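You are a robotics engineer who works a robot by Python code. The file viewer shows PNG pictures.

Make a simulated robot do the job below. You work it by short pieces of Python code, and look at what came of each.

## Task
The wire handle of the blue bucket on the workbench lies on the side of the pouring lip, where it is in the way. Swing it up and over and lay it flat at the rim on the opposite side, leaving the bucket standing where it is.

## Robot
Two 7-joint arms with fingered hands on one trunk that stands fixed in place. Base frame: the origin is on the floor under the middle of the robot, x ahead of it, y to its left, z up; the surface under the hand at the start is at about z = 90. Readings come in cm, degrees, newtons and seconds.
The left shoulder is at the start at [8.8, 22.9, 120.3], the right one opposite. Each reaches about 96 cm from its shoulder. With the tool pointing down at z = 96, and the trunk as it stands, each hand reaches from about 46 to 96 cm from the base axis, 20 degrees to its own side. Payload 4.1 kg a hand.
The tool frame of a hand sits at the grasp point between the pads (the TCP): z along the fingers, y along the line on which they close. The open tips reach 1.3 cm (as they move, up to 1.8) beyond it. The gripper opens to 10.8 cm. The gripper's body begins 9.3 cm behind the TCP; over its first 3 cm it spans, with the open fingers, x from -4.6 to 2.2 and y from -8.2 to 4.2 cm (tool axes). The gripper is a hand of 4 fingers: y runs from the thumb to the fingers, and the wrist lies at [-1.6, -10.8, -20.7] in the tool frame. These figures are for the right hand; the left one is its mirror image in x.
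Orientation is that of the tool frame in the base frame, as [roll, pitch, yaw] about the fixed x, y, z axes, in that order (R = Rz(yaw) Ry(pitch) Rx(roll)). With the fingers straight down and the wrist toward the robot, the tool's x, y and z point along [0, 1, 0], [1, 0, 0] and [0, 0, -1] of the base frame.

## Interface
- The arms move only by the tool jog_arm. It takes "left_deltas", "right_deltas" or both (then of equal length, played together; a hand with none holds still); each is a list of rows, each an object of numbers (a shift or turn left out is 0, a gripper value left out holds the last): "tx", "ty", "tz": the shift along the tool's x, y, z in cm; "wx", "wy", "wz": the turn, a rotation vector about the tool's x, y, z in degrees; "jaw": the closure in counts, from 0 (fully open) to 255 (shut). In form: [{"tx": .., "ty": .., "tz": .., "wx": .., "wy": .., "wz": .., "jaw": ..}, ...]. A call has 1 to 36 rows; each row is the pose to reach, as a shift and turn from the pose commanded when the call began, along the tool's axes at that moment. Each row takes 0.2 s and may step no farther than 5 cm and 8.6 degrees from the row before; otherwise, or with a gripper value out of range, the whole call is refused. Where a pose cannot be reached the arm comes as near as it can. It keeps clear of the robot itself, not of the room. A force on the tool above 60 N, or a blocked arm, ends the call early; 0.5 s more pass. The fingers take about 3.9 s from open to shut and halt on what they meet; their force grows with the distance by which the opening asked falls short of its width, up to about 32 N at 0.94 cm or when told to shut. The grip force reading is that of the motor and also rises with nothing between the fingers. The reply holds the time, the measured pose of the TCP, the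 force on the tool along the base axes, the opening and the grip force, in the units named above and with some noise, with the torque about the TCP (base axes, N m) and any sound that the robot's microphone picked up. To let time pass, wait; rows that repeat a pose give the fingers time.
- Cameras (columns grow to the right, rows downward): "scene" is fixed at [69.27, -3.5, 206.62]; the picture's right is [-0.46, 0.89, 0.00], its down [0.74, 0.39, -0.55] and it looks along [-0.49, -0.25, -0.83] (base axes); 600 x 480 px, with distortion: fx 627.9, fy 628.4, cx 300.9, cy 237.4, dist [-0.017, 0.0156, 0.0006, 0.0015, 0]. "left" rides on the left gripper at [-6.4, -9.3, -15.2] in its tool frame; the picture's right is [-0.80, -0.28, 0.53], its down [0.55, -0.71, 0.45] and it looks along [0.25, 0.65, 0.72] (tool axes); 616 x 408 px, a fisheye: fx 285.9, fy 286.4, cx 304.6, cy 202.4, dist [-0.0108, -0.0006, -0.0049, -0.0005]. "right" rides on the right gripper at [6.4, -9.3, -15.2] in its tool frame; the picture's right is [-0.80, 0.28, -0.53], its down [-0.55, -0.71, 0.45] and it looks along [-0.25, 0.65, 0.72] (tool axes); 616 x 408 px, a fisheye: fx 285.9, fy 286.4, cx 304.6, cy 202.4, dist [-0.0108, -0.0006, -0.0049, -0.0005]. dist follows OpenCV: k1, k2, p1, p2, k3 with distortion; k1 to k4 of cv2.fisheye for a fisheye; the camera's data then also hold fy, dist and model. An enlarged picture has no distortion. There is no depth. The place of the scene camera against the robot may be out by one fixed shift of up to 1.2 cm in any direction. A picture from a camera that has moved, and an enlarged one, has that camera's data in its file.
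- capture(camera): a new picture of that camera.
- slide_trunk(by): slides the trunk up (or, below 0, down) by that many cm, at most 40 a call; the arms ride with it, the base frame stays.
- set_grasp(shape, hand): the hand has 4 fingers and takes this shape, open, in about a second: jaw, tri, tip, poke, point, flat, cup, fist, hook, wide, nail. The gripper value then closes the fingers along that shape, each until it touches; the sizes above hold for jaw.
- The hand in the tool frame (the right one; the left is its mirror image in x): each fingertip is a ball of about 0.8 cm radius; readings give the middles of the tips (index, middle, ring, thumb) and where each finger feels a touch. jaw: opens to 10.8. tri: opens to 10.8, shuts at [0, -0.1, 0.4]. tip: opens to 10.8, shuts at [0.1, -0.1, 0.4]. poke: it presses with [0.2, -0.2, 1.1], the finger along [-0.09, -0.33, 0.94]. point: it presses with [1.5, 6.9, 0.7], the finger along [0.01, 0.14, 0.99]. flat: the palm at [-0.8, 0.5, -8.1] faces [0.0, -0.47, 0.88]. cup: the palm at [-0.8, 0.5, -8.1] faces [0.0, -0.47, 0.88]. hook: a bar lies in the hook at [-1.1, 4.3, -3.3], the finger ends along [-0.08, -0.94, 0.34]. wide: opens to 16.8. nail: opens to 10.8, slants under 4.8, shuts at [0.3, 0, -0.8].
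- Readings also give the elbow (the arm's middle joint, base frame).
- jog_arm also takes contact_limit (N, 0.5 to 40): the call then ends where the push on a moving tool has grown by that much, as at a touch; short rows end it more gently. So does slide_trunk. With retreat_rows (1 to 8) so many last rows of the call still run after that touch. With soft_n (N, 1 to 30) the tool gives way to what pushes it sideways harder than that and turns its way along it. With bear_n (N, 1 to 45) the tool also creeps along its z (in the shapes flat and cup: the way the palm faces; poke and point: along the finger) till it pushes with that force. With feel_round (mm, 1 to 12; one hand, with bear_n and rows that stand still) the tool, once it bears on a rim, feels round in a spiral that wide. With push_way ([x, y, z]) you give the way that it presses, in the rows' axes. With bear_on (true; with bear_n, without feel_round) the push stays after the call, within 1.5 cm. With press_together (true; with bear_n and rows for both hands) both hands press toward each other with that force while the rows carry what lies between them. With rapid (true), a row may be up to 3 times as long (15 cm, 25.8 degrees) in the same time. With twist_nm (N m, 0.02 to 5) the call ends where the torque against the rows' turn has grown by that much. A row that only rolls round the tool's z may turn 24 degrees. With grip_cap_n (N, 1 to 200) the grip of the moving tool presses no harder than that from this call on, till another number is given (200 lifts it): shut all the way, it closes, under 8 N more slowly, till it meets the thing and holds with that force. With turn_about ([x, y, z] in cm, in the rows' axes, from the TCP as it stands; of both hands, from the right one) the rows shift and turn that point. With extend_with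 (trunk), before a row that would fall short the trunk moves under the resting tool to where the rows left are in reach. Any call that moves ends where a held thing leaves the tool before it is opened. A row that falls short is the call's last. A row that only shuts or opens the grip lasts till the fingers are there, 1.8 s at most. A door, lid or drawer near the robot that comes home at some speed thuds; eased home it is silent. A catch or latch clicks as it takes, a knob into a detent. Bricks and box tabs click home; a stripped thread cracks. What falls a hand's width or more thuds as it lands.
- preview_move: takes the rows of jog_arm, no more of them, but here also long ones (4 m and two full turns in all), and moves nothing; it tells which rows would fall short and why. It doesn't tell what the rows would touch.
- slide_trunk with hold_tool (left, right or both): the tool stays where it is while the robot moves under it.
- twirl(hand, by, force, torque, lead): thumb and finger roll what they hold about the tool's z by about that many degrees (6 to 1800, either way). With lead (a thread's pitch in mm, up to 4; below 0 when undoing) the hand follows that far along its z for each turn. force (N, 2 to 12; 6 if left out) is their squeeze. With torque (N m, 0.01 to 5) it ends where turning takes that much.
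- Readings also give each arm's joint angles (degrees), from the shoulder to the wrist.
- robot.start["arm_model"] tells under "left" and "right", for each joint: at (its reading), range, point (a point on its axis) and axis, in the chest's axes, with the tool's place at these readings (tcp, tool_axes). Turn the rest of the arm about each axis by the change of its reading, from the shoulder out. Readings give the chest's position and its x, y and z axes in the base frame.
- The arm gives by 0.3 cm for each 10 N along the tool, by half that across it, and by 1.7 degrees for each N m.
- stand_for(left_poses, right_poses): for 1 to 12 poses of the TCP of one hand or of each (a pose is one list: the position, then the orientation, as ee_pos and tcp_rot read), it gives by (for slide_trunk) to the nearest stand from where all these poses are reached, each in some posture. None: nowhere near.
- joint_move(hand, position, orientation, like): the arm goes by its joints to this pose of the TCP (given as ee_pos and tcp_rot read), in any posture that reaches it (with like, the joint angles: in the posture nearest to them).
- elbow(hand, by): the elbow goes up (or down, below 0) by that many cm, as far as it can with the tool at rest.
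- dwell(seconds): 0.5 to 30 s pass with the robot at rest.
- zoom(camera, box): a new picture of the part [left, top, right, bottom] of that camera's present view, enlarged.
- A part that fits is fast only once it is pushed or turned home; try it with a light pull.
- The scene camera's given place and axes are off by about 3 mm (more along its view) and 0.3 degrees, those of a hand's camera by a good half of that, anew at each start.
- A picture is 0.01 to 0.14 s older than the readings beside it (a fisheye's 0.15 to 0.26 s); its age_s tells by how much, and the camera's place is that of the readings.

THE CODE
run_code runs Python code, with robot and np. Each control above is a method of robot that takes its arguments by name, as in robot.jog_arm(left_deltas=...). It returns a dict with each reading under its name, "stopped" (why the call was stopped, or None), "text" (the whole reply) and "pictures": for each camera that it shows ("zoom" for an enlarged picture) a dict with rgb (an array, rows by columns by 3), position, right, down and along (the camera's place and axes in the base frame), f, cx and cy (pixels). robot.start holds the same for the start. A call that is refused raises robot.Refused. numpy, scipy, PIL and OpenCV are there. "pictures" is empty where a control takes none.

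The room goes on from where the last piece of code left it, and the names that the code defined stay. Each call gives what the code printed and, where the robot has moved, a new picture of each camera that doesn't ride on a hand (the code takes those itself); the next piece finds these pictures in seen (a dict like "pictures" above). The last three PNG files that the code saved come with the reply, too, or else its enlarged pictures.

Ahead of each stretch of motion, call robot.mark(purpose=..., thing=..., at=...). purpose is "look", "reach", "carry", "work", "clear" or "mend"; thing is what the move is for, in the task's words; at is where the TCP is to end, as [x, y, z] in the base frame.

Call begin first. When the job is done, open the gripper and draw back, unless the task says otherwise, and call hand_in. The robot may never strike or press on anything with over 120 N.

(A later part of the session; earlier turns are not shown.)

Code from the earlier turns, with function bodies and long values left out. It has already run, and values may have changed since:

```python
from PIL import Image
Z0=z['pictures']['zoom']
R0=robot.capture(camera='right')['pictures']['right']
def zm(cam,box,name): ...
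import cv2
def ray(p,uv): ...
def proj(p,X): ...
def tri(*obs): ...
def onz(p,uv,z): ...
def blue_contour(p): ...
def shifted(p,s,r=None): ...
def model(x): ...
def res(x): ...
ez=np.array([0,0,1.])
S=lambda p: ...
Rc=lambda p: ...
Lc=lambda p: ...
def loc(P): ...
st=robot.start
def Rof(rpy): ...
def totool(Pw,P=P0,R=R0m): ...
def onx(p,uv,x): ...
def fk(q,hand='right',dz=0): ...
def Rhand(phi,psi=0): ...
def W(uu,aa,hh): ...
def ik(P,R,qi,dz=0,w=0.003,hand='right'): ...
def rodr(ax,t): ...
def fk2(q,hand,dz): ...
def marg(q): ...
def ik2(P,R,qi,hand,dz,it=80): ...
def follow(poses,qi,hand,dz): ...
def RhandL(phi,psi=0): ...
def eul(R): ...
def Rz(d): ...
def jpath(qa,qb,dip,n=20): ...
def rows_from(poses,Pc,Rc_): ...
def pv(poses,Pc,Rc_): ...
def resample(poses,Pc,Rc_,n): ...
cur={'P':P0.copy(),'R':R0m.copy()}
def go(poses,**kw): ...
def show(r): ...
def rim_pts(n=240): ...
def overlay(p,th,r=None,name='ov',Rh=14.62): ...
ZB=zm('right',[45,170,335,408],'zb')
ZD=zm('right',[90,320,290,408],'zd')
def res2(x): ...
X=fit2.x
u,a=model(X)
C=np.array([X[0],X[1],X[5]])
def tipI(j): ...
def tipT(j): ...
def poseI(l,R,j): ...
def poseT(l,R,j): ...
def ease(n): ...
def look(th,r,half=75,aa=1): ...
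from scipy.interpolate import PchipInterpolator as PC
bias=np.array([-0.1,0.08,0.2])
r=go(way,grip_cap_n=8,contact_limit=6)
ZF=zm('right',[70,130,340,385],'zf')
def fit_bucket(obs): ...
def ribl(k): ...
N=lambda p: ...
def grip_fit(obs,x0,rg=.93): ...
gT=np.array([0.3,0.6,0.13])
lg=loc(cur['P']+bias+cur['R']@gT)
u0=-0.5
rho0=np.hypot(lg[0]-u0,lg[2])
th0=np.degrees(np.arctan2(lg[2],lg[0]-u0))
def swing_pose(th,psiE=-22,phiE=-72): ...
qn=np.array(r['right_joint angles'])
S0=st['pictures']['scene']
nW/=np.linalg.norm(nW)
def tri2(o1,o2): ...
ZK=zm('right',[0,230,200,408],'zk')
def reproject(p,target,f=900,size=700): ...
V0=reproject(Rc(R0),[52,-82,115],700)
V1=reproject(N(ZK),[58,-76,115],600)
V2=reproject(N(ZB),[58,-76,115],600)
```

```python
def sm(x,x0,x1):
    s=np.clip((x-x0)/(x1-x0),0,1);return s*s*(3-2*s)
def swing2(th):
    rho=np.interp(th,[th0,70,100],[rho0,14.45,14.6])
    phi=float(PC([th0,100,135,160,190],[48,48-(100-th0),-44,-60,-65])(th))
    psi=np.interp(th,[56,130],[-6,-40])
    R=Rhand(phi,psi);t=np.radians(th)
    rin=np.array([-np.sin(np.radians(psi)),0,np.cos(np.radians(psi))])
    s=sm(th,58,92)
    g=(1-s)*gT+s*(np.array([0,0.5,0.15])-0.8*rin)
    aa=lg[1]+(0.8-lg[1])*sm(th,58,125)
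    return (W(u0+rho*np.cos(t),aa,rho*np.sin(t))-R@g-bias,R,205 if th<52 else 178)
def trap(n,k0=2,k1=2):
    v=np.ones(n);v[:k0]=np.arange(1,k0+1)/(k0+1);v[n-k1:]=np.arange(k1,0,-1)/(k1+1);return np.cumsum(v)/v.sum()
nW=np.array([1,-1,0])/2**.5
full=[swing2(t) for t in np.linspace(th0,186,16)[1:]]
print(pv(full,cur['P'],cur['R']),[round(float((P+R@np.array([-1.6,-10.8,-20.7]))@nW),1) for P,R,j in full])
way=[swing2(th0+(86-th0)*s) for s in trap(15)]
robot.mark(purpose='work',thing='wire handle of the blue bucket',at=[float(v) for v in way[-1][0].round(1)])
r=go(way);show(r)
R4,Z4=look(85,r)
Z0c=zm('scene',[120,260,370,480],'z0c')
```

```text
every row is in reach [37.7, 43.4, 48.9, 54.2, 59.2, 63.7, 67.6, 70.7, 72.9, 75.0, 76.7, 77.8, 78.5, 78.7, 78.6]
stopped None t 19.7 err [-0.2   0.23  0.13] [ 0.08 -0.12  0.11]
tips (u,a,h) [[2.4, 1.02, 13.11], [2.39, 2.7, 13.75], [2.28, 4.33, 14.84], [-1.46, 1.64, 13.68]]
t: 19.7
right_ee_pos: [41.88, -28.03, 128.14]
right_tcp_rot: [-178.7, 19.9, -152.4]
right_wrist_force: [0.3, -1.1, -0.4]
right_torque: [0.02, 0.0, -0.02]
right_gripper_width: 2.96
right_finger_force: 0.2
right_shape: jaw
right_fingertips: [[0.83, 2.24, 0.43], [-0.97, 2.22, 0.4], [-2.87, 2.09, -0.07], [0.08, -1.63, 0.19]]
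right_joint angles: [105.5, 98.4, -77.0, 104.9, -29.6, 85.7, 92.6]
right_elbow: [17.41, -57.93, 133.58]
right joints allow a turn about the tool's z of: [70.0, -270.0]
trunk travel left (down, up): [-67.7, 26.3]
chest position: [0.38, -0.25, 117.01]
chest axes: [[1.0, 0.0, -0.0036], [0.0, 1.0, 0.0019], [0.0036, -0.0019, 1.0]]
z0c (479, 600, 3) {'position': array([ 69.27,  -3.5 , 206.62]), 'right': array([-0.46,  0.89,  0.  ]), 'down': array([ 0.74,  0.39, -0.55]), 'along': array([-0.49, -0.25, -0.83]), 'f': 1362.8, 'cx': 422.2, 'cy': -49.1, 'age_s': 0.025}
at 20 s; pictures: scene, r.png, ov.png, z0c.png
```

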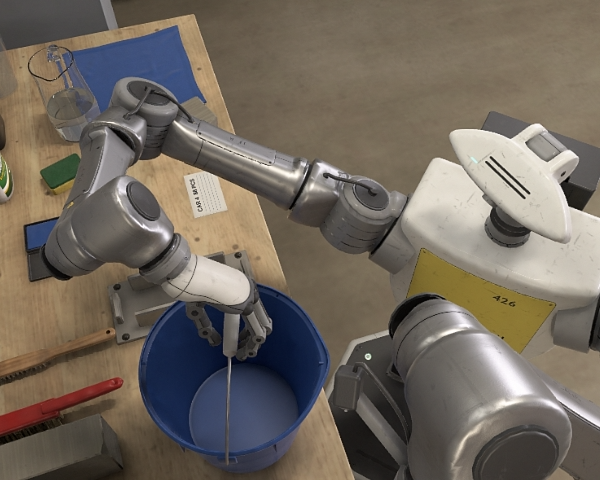

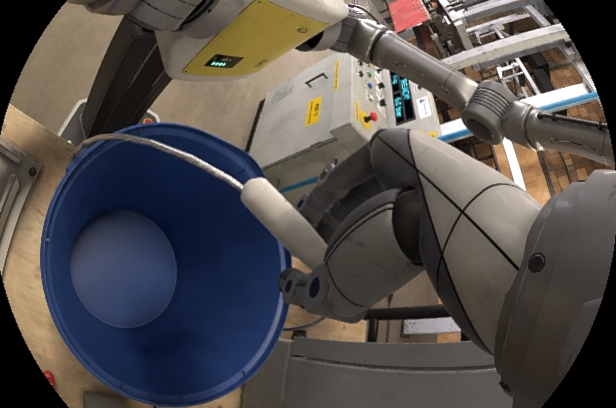

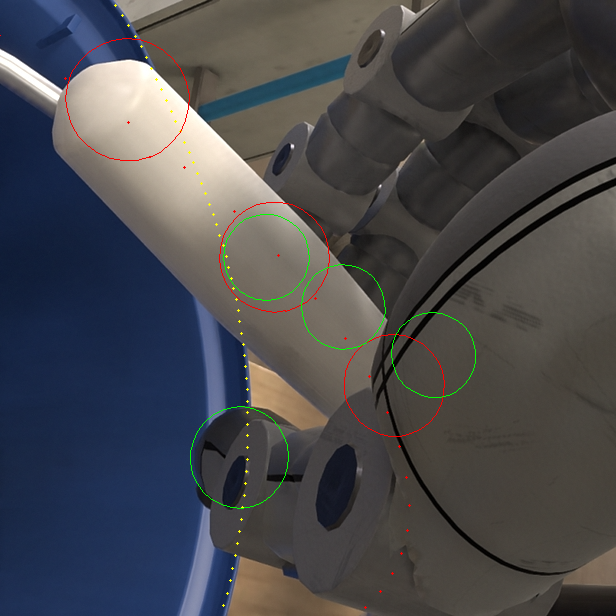

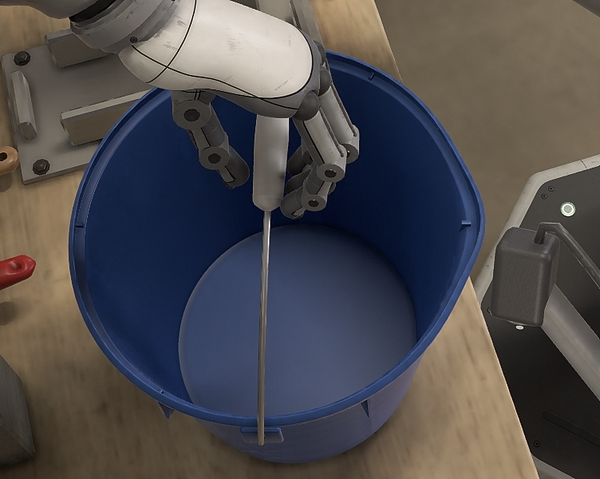

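```python
g,e=grip_fit([(S(Z0c),(253,180)),(S(Z0c),(286,180)),(N(Z4),(150,66)),(N(Z4),(56,150)),(N(Z4),(370,297)),(N(Z4),(310,397))],[.8,14.5])
print(g,e,np.hypot(g[0]-u0,g[1]),np.degrees(np.arctan2(g[1],g[0]-u0)))
print('bucket',loc(onz(S(Z0c),(465,224),X[8])),loc(onz(S(Z0c),(78,226),X[8])),loc(onz(S(Z0),(472,227),X[8])),loc(onz(S(Z0),(86,228),X[8])))
if abs(np.hypot(g[0]-u0,g[1])-14.6)<0.5:
    way=[swing2(86+(150-86)*s) for s in trap(19)]
    robot.mark(purpose='work',thing='wire handle of the blue bucket',at=[float(v) for v in way[-1][0].round(1)])
    r=go(way);show(r)
    R5,Z5=look(152,r)
    Z0d=zm('scene',[80,260,350,480],'z0d')
```

```text
[ 0.83 14.81] [ 0.06  0.07 -0.08  0.03  0.08 -0.03] 14.873725231470058 84.87700572508793
bucket [13.12 -0.24  0.93] [-14.1   -0.02   0.93] [13.61 -0.02  0.93] [-13.52   0.13   0.93]
stopped None t 24.6 err [-0.21  0.31  0.18] [ 0.09  0.06 -0.23]
tips (u,a,h) [[-10.58, 0.22, 7.88], [-11.42, 1.65, 8.58], [-12.61, 2.85, 9.52], [-14.03, 0.93, 4.45]]
t: 24.6
right_ee_pos: [46.91, -39.82, 120.77]
right_tcp_rot: [118.2, 21.7, 172.9]
right_wrist_force: [-0.6, 0.4, -0.5]
right_torque: [0.0, -0.01, 0.02]
right_gripper_width: 3.5
right_finger_force: 0.1
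right_shape: jaw
right_fingertips: [[0.93, 2.32, 0.34], [-0.87, 2.41, 0.43], [-2.76, 2.49, 0.04], [-0.16, -2.47, 0.14]]
right_touch: [-, -, -, [-0.32, -1.7, 0.0]]
right_joint angles: [74.1, 107.6, -96.6, 99.8, 24.7, 87.4, 43.0]
right_elbow: [11.79, -60.29, 128.76]
right joints allow a turn about the tool's z of: [140.0, -250.0]
trunk travel left (down, up): [-67.7, 26.3]
chest position: [0.4, -0.24, 117.0]
chest axes: [[1.0, 0.0, -0.0035], [0.0, 1.0, 0.0024], [0.0035, -0.0024, 1.0]]
z0d (479, 600, 3) {'position': array([ 69.27,  -3.5 , 206.62]), 'right': array([-0.46,  0.89,  0.  ]), 'down': array([ 0.74,  0.39, -0.55]), 'along': array([-0.49, -0.25, -0.83]), 'f': 1361.8, 'cx': 487.5, 'cy': -49.1, 'age_s': 0.021}
at 25 s; pictures: scene, r.png, ov.png, z0d.png
```

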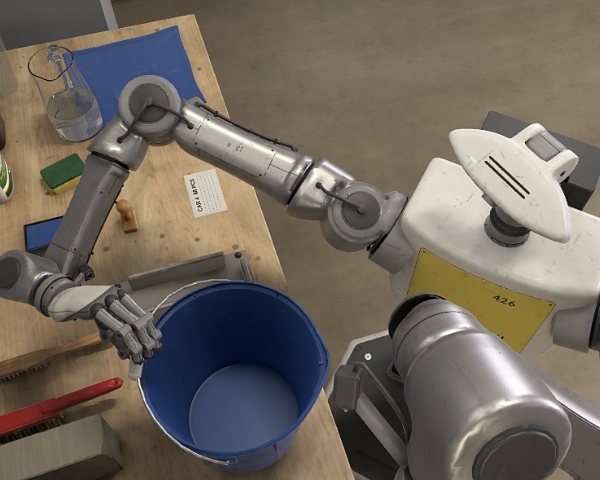

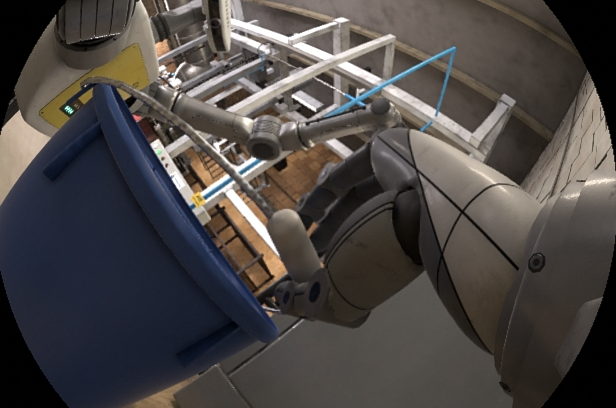

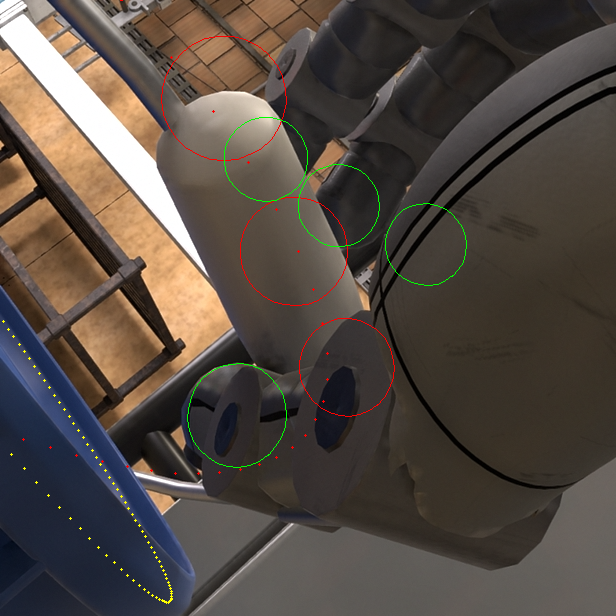

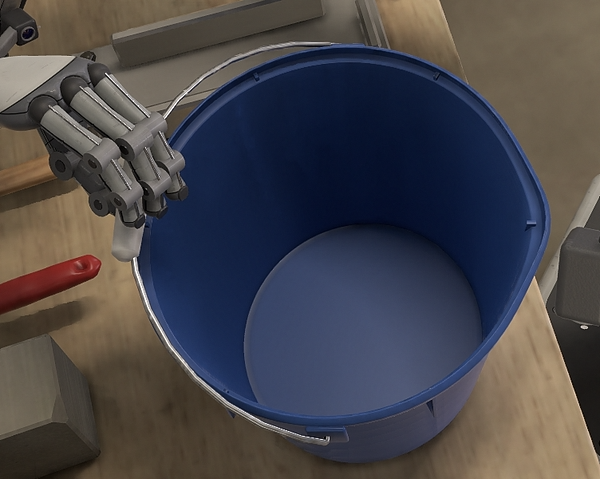

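```python
C_start=C.copy()
C=C_start-0.54*u-0.19*a
ZM=zm('right',[200,230,340,360],'zm')
g,e=grip_fit([(S(Z0d),(112,245)),(S(Z0d),(141,245)),(N(Z5),(272,112)),(N(Z5),(159,175)),(N(Z5),(345,280)),(N(Z5),(235,335))],[-13.3,6.2])
print(g,e,np.hypot(*g),np.degrees(np.arctan2(g[1],g[0])))
overlay(N(ZM),np.degrees(np.arctan2(g[1],g[0])),r,'ov1',X[10]);overlay(N(R5),np.degrees(np.arctan2(g[1],g[0])),r,'ov2',X[10])
print('bucket',loc(onz(S(Z0d),(531,224),X[8])),loc(onz(S(Z0d),(255,74),X[8])),ribl(2))
```

```text
zm (616, 616, 3) {'position': array([ 39.09, -56.83, 117.45]), 'right': array([ 0.51, -0.4 ,  0.76]), 'down': array([ 0.82, -0.04, -0.57]), 'along': array([0.26, 0.91, 0.31]), 'f': 1075.1, 'cx': 466.0, 'cy': -94.9, 'age_s': 0.233}
[-13.07   6.28] [-0.02 -0.01  0.01 -0.06  0.05  0.11] 14.49872434097229 154.33769185353978
bucket [13.71 -0.04  0.93] [ -6.89 -11.94   0.93] (np.float64(-6.803240025884426), np.float64(-11.783557380918035), np.float64(0.9337923771358163))
at 25 s; pictures: zm.png, ov1.png, ov2.png
```

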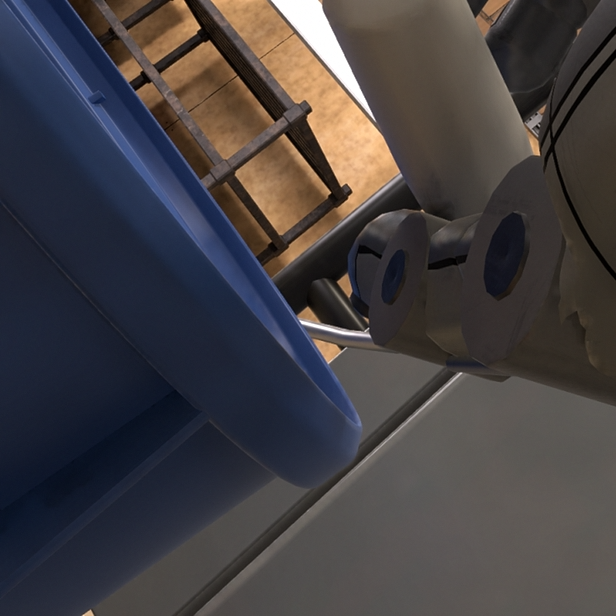

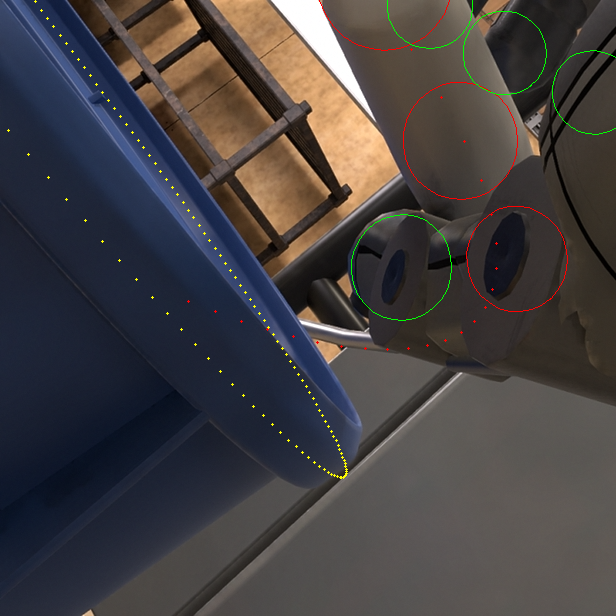

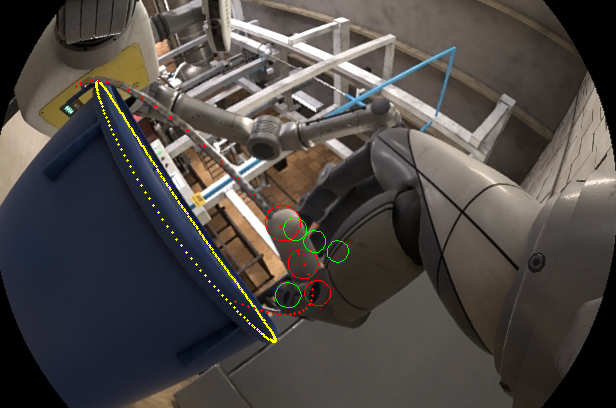

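```python
bias=np.array([-0.18,0.25,0.17])
l0=loc(cur['P']+bias+cur['R']@tipT(178));print(l0,tipT(178))
phi_now=float(PC([th0,100,135,160,190],[48,48-(100-th0),-44,-60,-65])(150))
K=np.array([[0,*l0,phi_now,178],
 [4,-14.15,1.3,4.05,-57.5,136],
 [8,-14.75,1.5,3.4,-61,95],
 [10,-15.15,1.5,2.4,-62,95],
 [14,-15.2,1.5,0.0,-64,95],
 [18,-15.2,1.5,-2.0,-65,95],
 [23,-15.25,1.5,-3.3,-65,95]])
f=PC(K[:,0],K[:,1:])
way=[poseT(v[:3],Rhand(v[3],-40),v[4]) for v in f(np.arange(1,24))]
print(pv(way,cur['P'],cur['R']),max(float((P+R@np.array([-1.6,-10.8,-20.7]))@nW) for P,R,j in way))
robot.mark(purpose='work',thing='wire handle of the blue bucket',at=[float(v) for v in way[-1][0].round(1)])
r=go(way[:8],grip_cap_n=200);show(r)
lt=loc(np.array(r['right_ee_pos'])+Rof(r['right_tcp_rot'])@np.array(r['right_fingertips'][3]))
if r['stopped'] is None and abs(lt[0]+14.75)<0.25 and r['right_gripper_width']>6.3:
    r=go(way[8:]);show(r)
R6,Z6=look(183,r)
Z0e=zm('scene',[80,260,350,480],'z0e')
```

```text
[-13.45   1.18   4.37] [-0.14 -2.47  0.27]
every row is in reach 78.22155513655021
stopped None t 26.7 err [-0.17  0.25  0.33] [ 0.27  0.06 -0.07]
tips (u,a,h) [[-9.89, 0.57, 10.33], [-10.97, 2.05, 10.95], [-12.19, 3.15, 11.69], [-14.94, 1.53, 3.21]]
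t: 26.7
right_ee_pos: [47.3, -40.31, 121.47]
right_tcp_rot: [113.3, 18.2, 171.1]
right_wrist_force: [0.0, 0.6, -0.2]
right_torque: [-0.02, 0.04, 0.01]
right_gripper_width: 6.97
right_finger_force: 0.0
right_shape: jaw
right_fingertips: [[0.93, 4.12, 0.39], [-1.0, 4.13, 0.39], [-2.76, 4.18, 0.0], [-0.41, -4.56, 0.31]]
right_touch: [-, -, -, [-0.25, -3.86, 0.44]]
right_joint angles: [73.1, 106.6, -96.9, 99.3, 29.2, 89.0, 44.6]
right_elbow: [12.29, -60.14, 128.76]
right joints allow a turn about the tool's z of: [140.0, -250.0]
trunk travel left (down, up): [-67.7, 26.3]
chest position: [0.41, -0.25, 117.0]
chest axes: [[1.0, 0.0, -0.0036], [0.0, 1.0, 0.0025], [0.0036, -0.0025, 1.0]]
stopped None t 30.2 err [-0.07  0.03  0.38] [-0.12 -0.13  0.01]
tips (u,a,h) [[-11.16, 0.57, 4.03], [-12.27, 2.02, 4.55], [-13.55, 3.12, 5.2], [-15.53, 1.38, -3.0]]
t: 30.2
right_ee_pos: [47.75, -41.21, 114.95]
right_tcp_rot: [109.5, 15.8, 169.9]
right_wrist_force: [0.0, 0.5, 0.4]
right_torque: [-0.02, 0.01, -0.03]
right_gripper_width: 6.58
right_finger_force: 0.1
right_shape: jaw
right_fingertips: [[0.9, 4.13, 0.39], [-1.0, 4.13, 0.39], [-2.76, 4.18, 0.0], [-0.36, -4.09, 0.14]]
right_joint angles: [71.8, 101.8, -106.9, 97.3, 31.8, 94.1, 35.7]
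right_elbow: [15.12, -60.23, 126.9]
right joints allow a turn about the tool's z of: [150.0, -240.0]
trunk travel left (down, up): [-67.7, 26.3]
chest position: [0.41, -0.24, 117.04]
chest axes: [[1.0, 0.0, -0.0036], [0.0, 1.0, 0.0024], [0.0036, -0.0024, 1.0]]
z0e (479, 600, 3) {'position': array([ 69.27,  -3.5 , 206.62]), 'right': array([-0.46,  0.89,  0.  ]), 'down': array([ 0.74,  0.39, -0.55]), 'along': array([-0.49, -0.25, -0.83]), 'f': 1361.8, 'cx': 487.5, 'cy': -49.1, 'age_s': 0.048}
at 30 s; pictures: scene, r.png, ov.png, z0e.png
```

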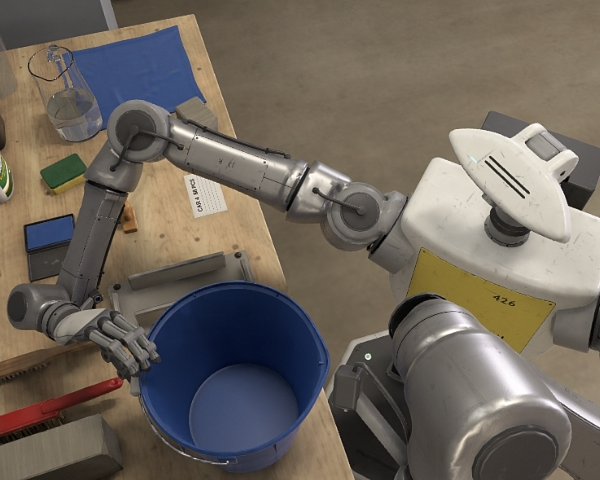

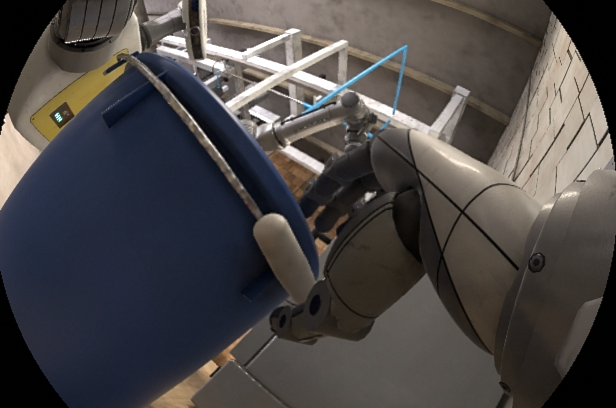

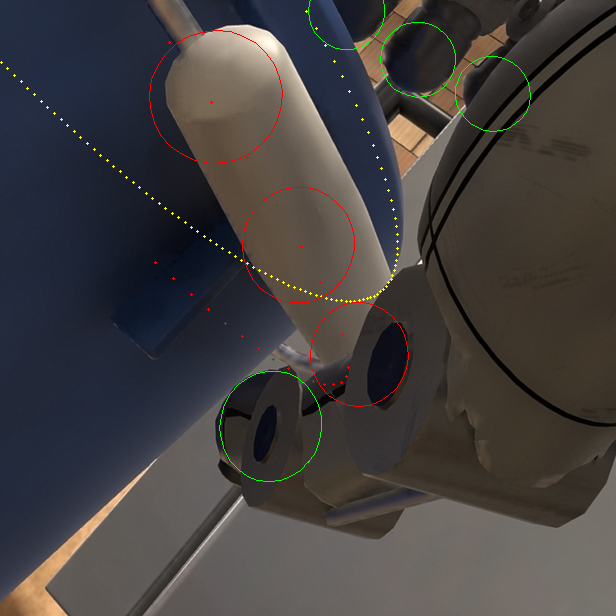

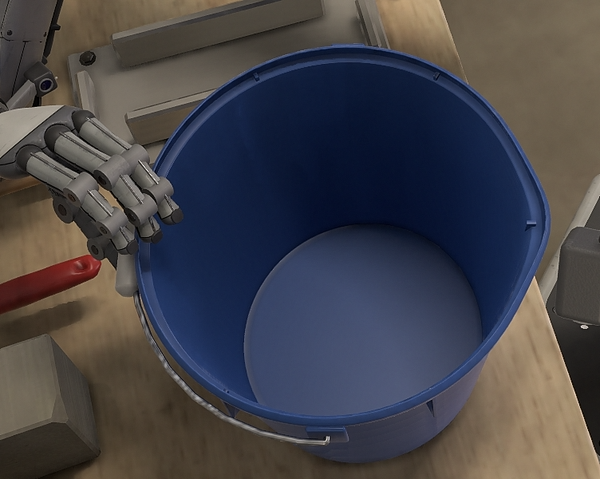

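```python
K=np.array([[0,-15.25,1.5,-3.3,-65,95],
 [2,-15.9,1.0,-3.4,-65,75],
 [5,-18.0,-1.5,-2.9,-65,40],
 [8,-19.0,-4.5,2.0,-63,5],
 [11,-18.8,-7.0,8.5,-59,0],
 [13,-18.5,-8.0,10.5,-57,0]])
f=PC(K[:,0],K[:,1:])
way=[poseT(v[:3],Rhand(v[3],-40),max(0,v[4])) for v in f(np.arange(1,14))]
t=pv(way,cur['P'],cur['R']);nmax=max(float((P+R@np.array([-1.6,-10.8,-20.7]))@nW) for P,R,j in way);print(t,nmax)
if 'every row' in t and nmax<81.5:
    robot.mark(purpose='clear',thing='wire handle of the blue bucket',at=[float(v) for v in way[-1][0].round(1)])
    r=go(way);show(r)
    Z0f=zm('scene',[110,260,360,480],'z0f')
    R7=robot.capture(camera='right')['pictures']['right'];Image.fromarray(R7['rgb']).save('r7.png')
    gp=proj(R7,W(-14.6,0,-.9))[0];print(gp)
    Z7=zm('right',[int(gp[0]-60),int(gp[1]-70),int(gp[0]+60),int(min(408,gp[1]+50))],'z7')
```

```text
every row is in reach 79.34089465863853
stopped None t 33.3 err [-0.43  0.14  0.2 ] [-0.13 -0.13 -0.16]
tips (u,a,h) [[-10.89, -9.47, 20.16], [-11.85, -7.99, 20.88], [-13.0, -6.82, 21.7], [-18.54, -8.32, 10.59]]
t: 33.3
right_ee_pos: [39.44, -46.91, 129.81]
right_tcp_rot: [116.3, 20.7, 172.1]
right_wrist_force: [-0.7, -0.1, 0.1]
right_torque: [0.01, 0.03, 0.01]
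right_gripper_width: 10.54
right_finger_force: 0.1
right_shape: jaw
right_fingertips: [[0.92, 6.11, 0.37], [-0.99, 6.18, 0.41], [-2.79, 6.24, 0.08], [-0.7, -6.09, 0.17]]
right_joint angles: [77.4, 118.1, -93.4, 94.6, 26.8, 99.0, 56.7]
right_elbow: [4.94, -59.77, 130.47]
right joints allow a turn about the tool's z of: [120.0, -30.0]
trunk travel left (down, up): [-67.7, 26.3]
chest position: [0.36, -0.25, 117.04]
chest axes: [[1.0, 0.0, -0.0032], [0.0, 1.0, 0.0025], [0.0032, -0.0025, 1.0]]
z0f (479, 600, 3) {'position': array([ 69.27,  -3.5 , 206.62]), 'right': array([-0.46,  0.89,  0.  ]), 'down': array([ 0.74,  0.39, -0.55]), 'along': array([-0.49, -0.25, -0.83]), 'f': 1362.3, 'cx': 443.8, 'cy': -49.1, 'age_s': 0.037}
[190.41 419.3 ]
z7 (616, 616, 3) {'position': array([ 31.59, -63.75, 126.27]), 'right': array([ 0.52, -0.43,  0.74]), 'down': array([ 0.81, -0.02, -0.58]), 'along': array([0.26, 0.9 , 0.34]), 'f': 873.9, 'cx': 802.4, 'cy': -413.9, 'age_s': 0.216}
at 33 s; pictures: scene, z0f.png, r7.png, z7.png
```

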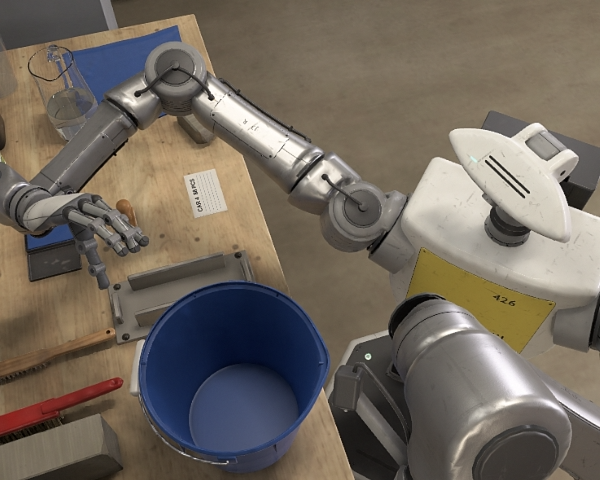

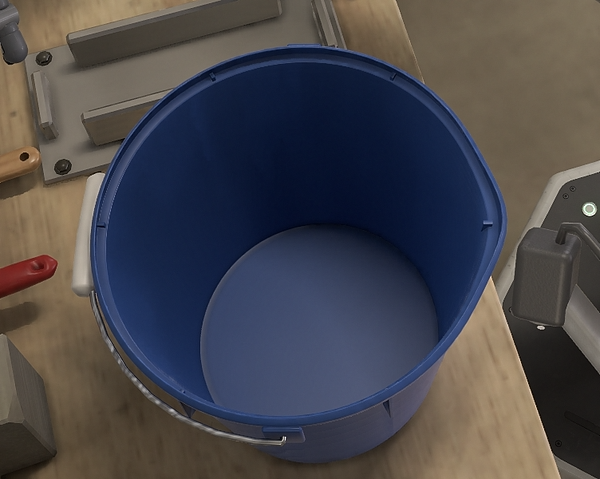

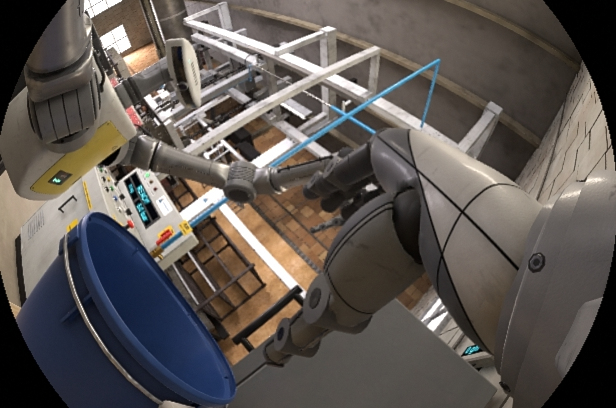

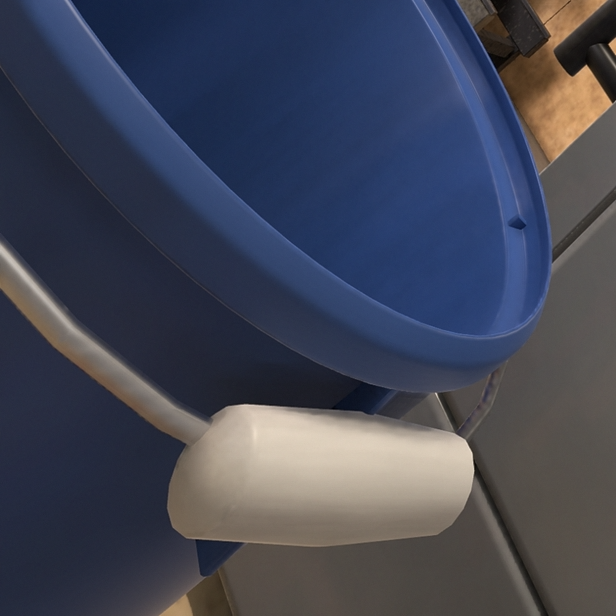

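```python
g,e=grip_fit([(S(Z0f),(73,280)),(S(Z0f),(86,182)),(N(Z7),(245,405)),(N(Z7),(200,540)),(N(Z7),(450,432)),(N(Z7),(425,536))],[-14.6,-.9])
print(g,e,np.hypot(*g),np.degrees(np.arctan2(g[1],g[0]))%360)
print('bucket shift',onz(S(Z0f),(487,224),X[8])-onz(S(Z0),(472,227),X[8]),onz(S(Z0f),(101,226),X[8])-onz(S(Z0),(86,228),X[8]))
Sf=robot.capture(camera='scene')['pictures']['scene']
Image.fromarray(np.hstack([S0['rgb'],Sf['rgb']])).save('cmp.png')
```

```text
[-14.37  -0.5 ] [-0.08  0.09 -0.06  0.03  0.03 -0.07] 14.376605061444629 181.9836846540199
bucket shift [ 0.02 -0.51  0.  ] [ 0.1 -0.5  0. ]
at 33 s; pictures: cmp.png
```

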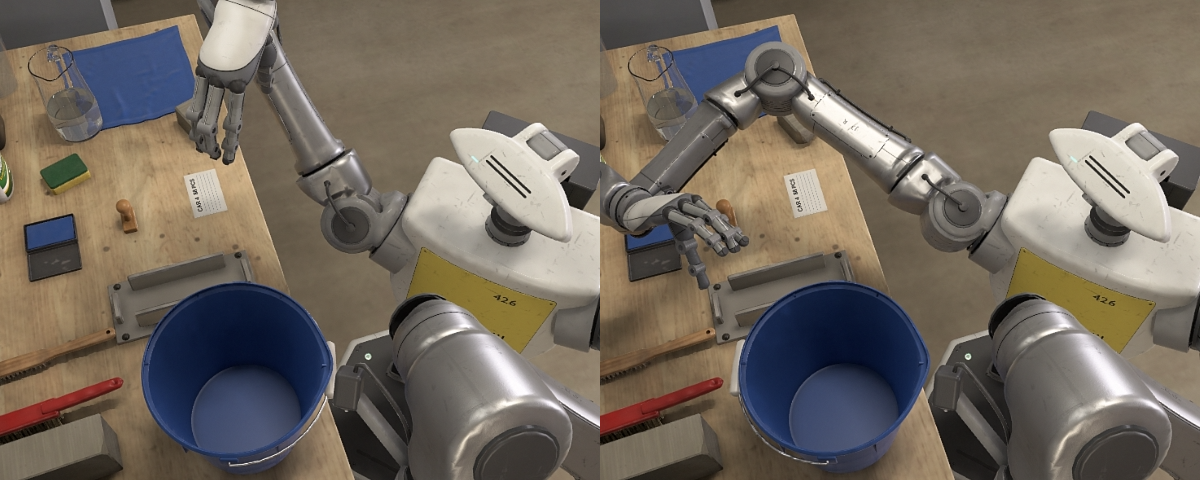

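Request:
hand_in()

```text
Handed in.
```

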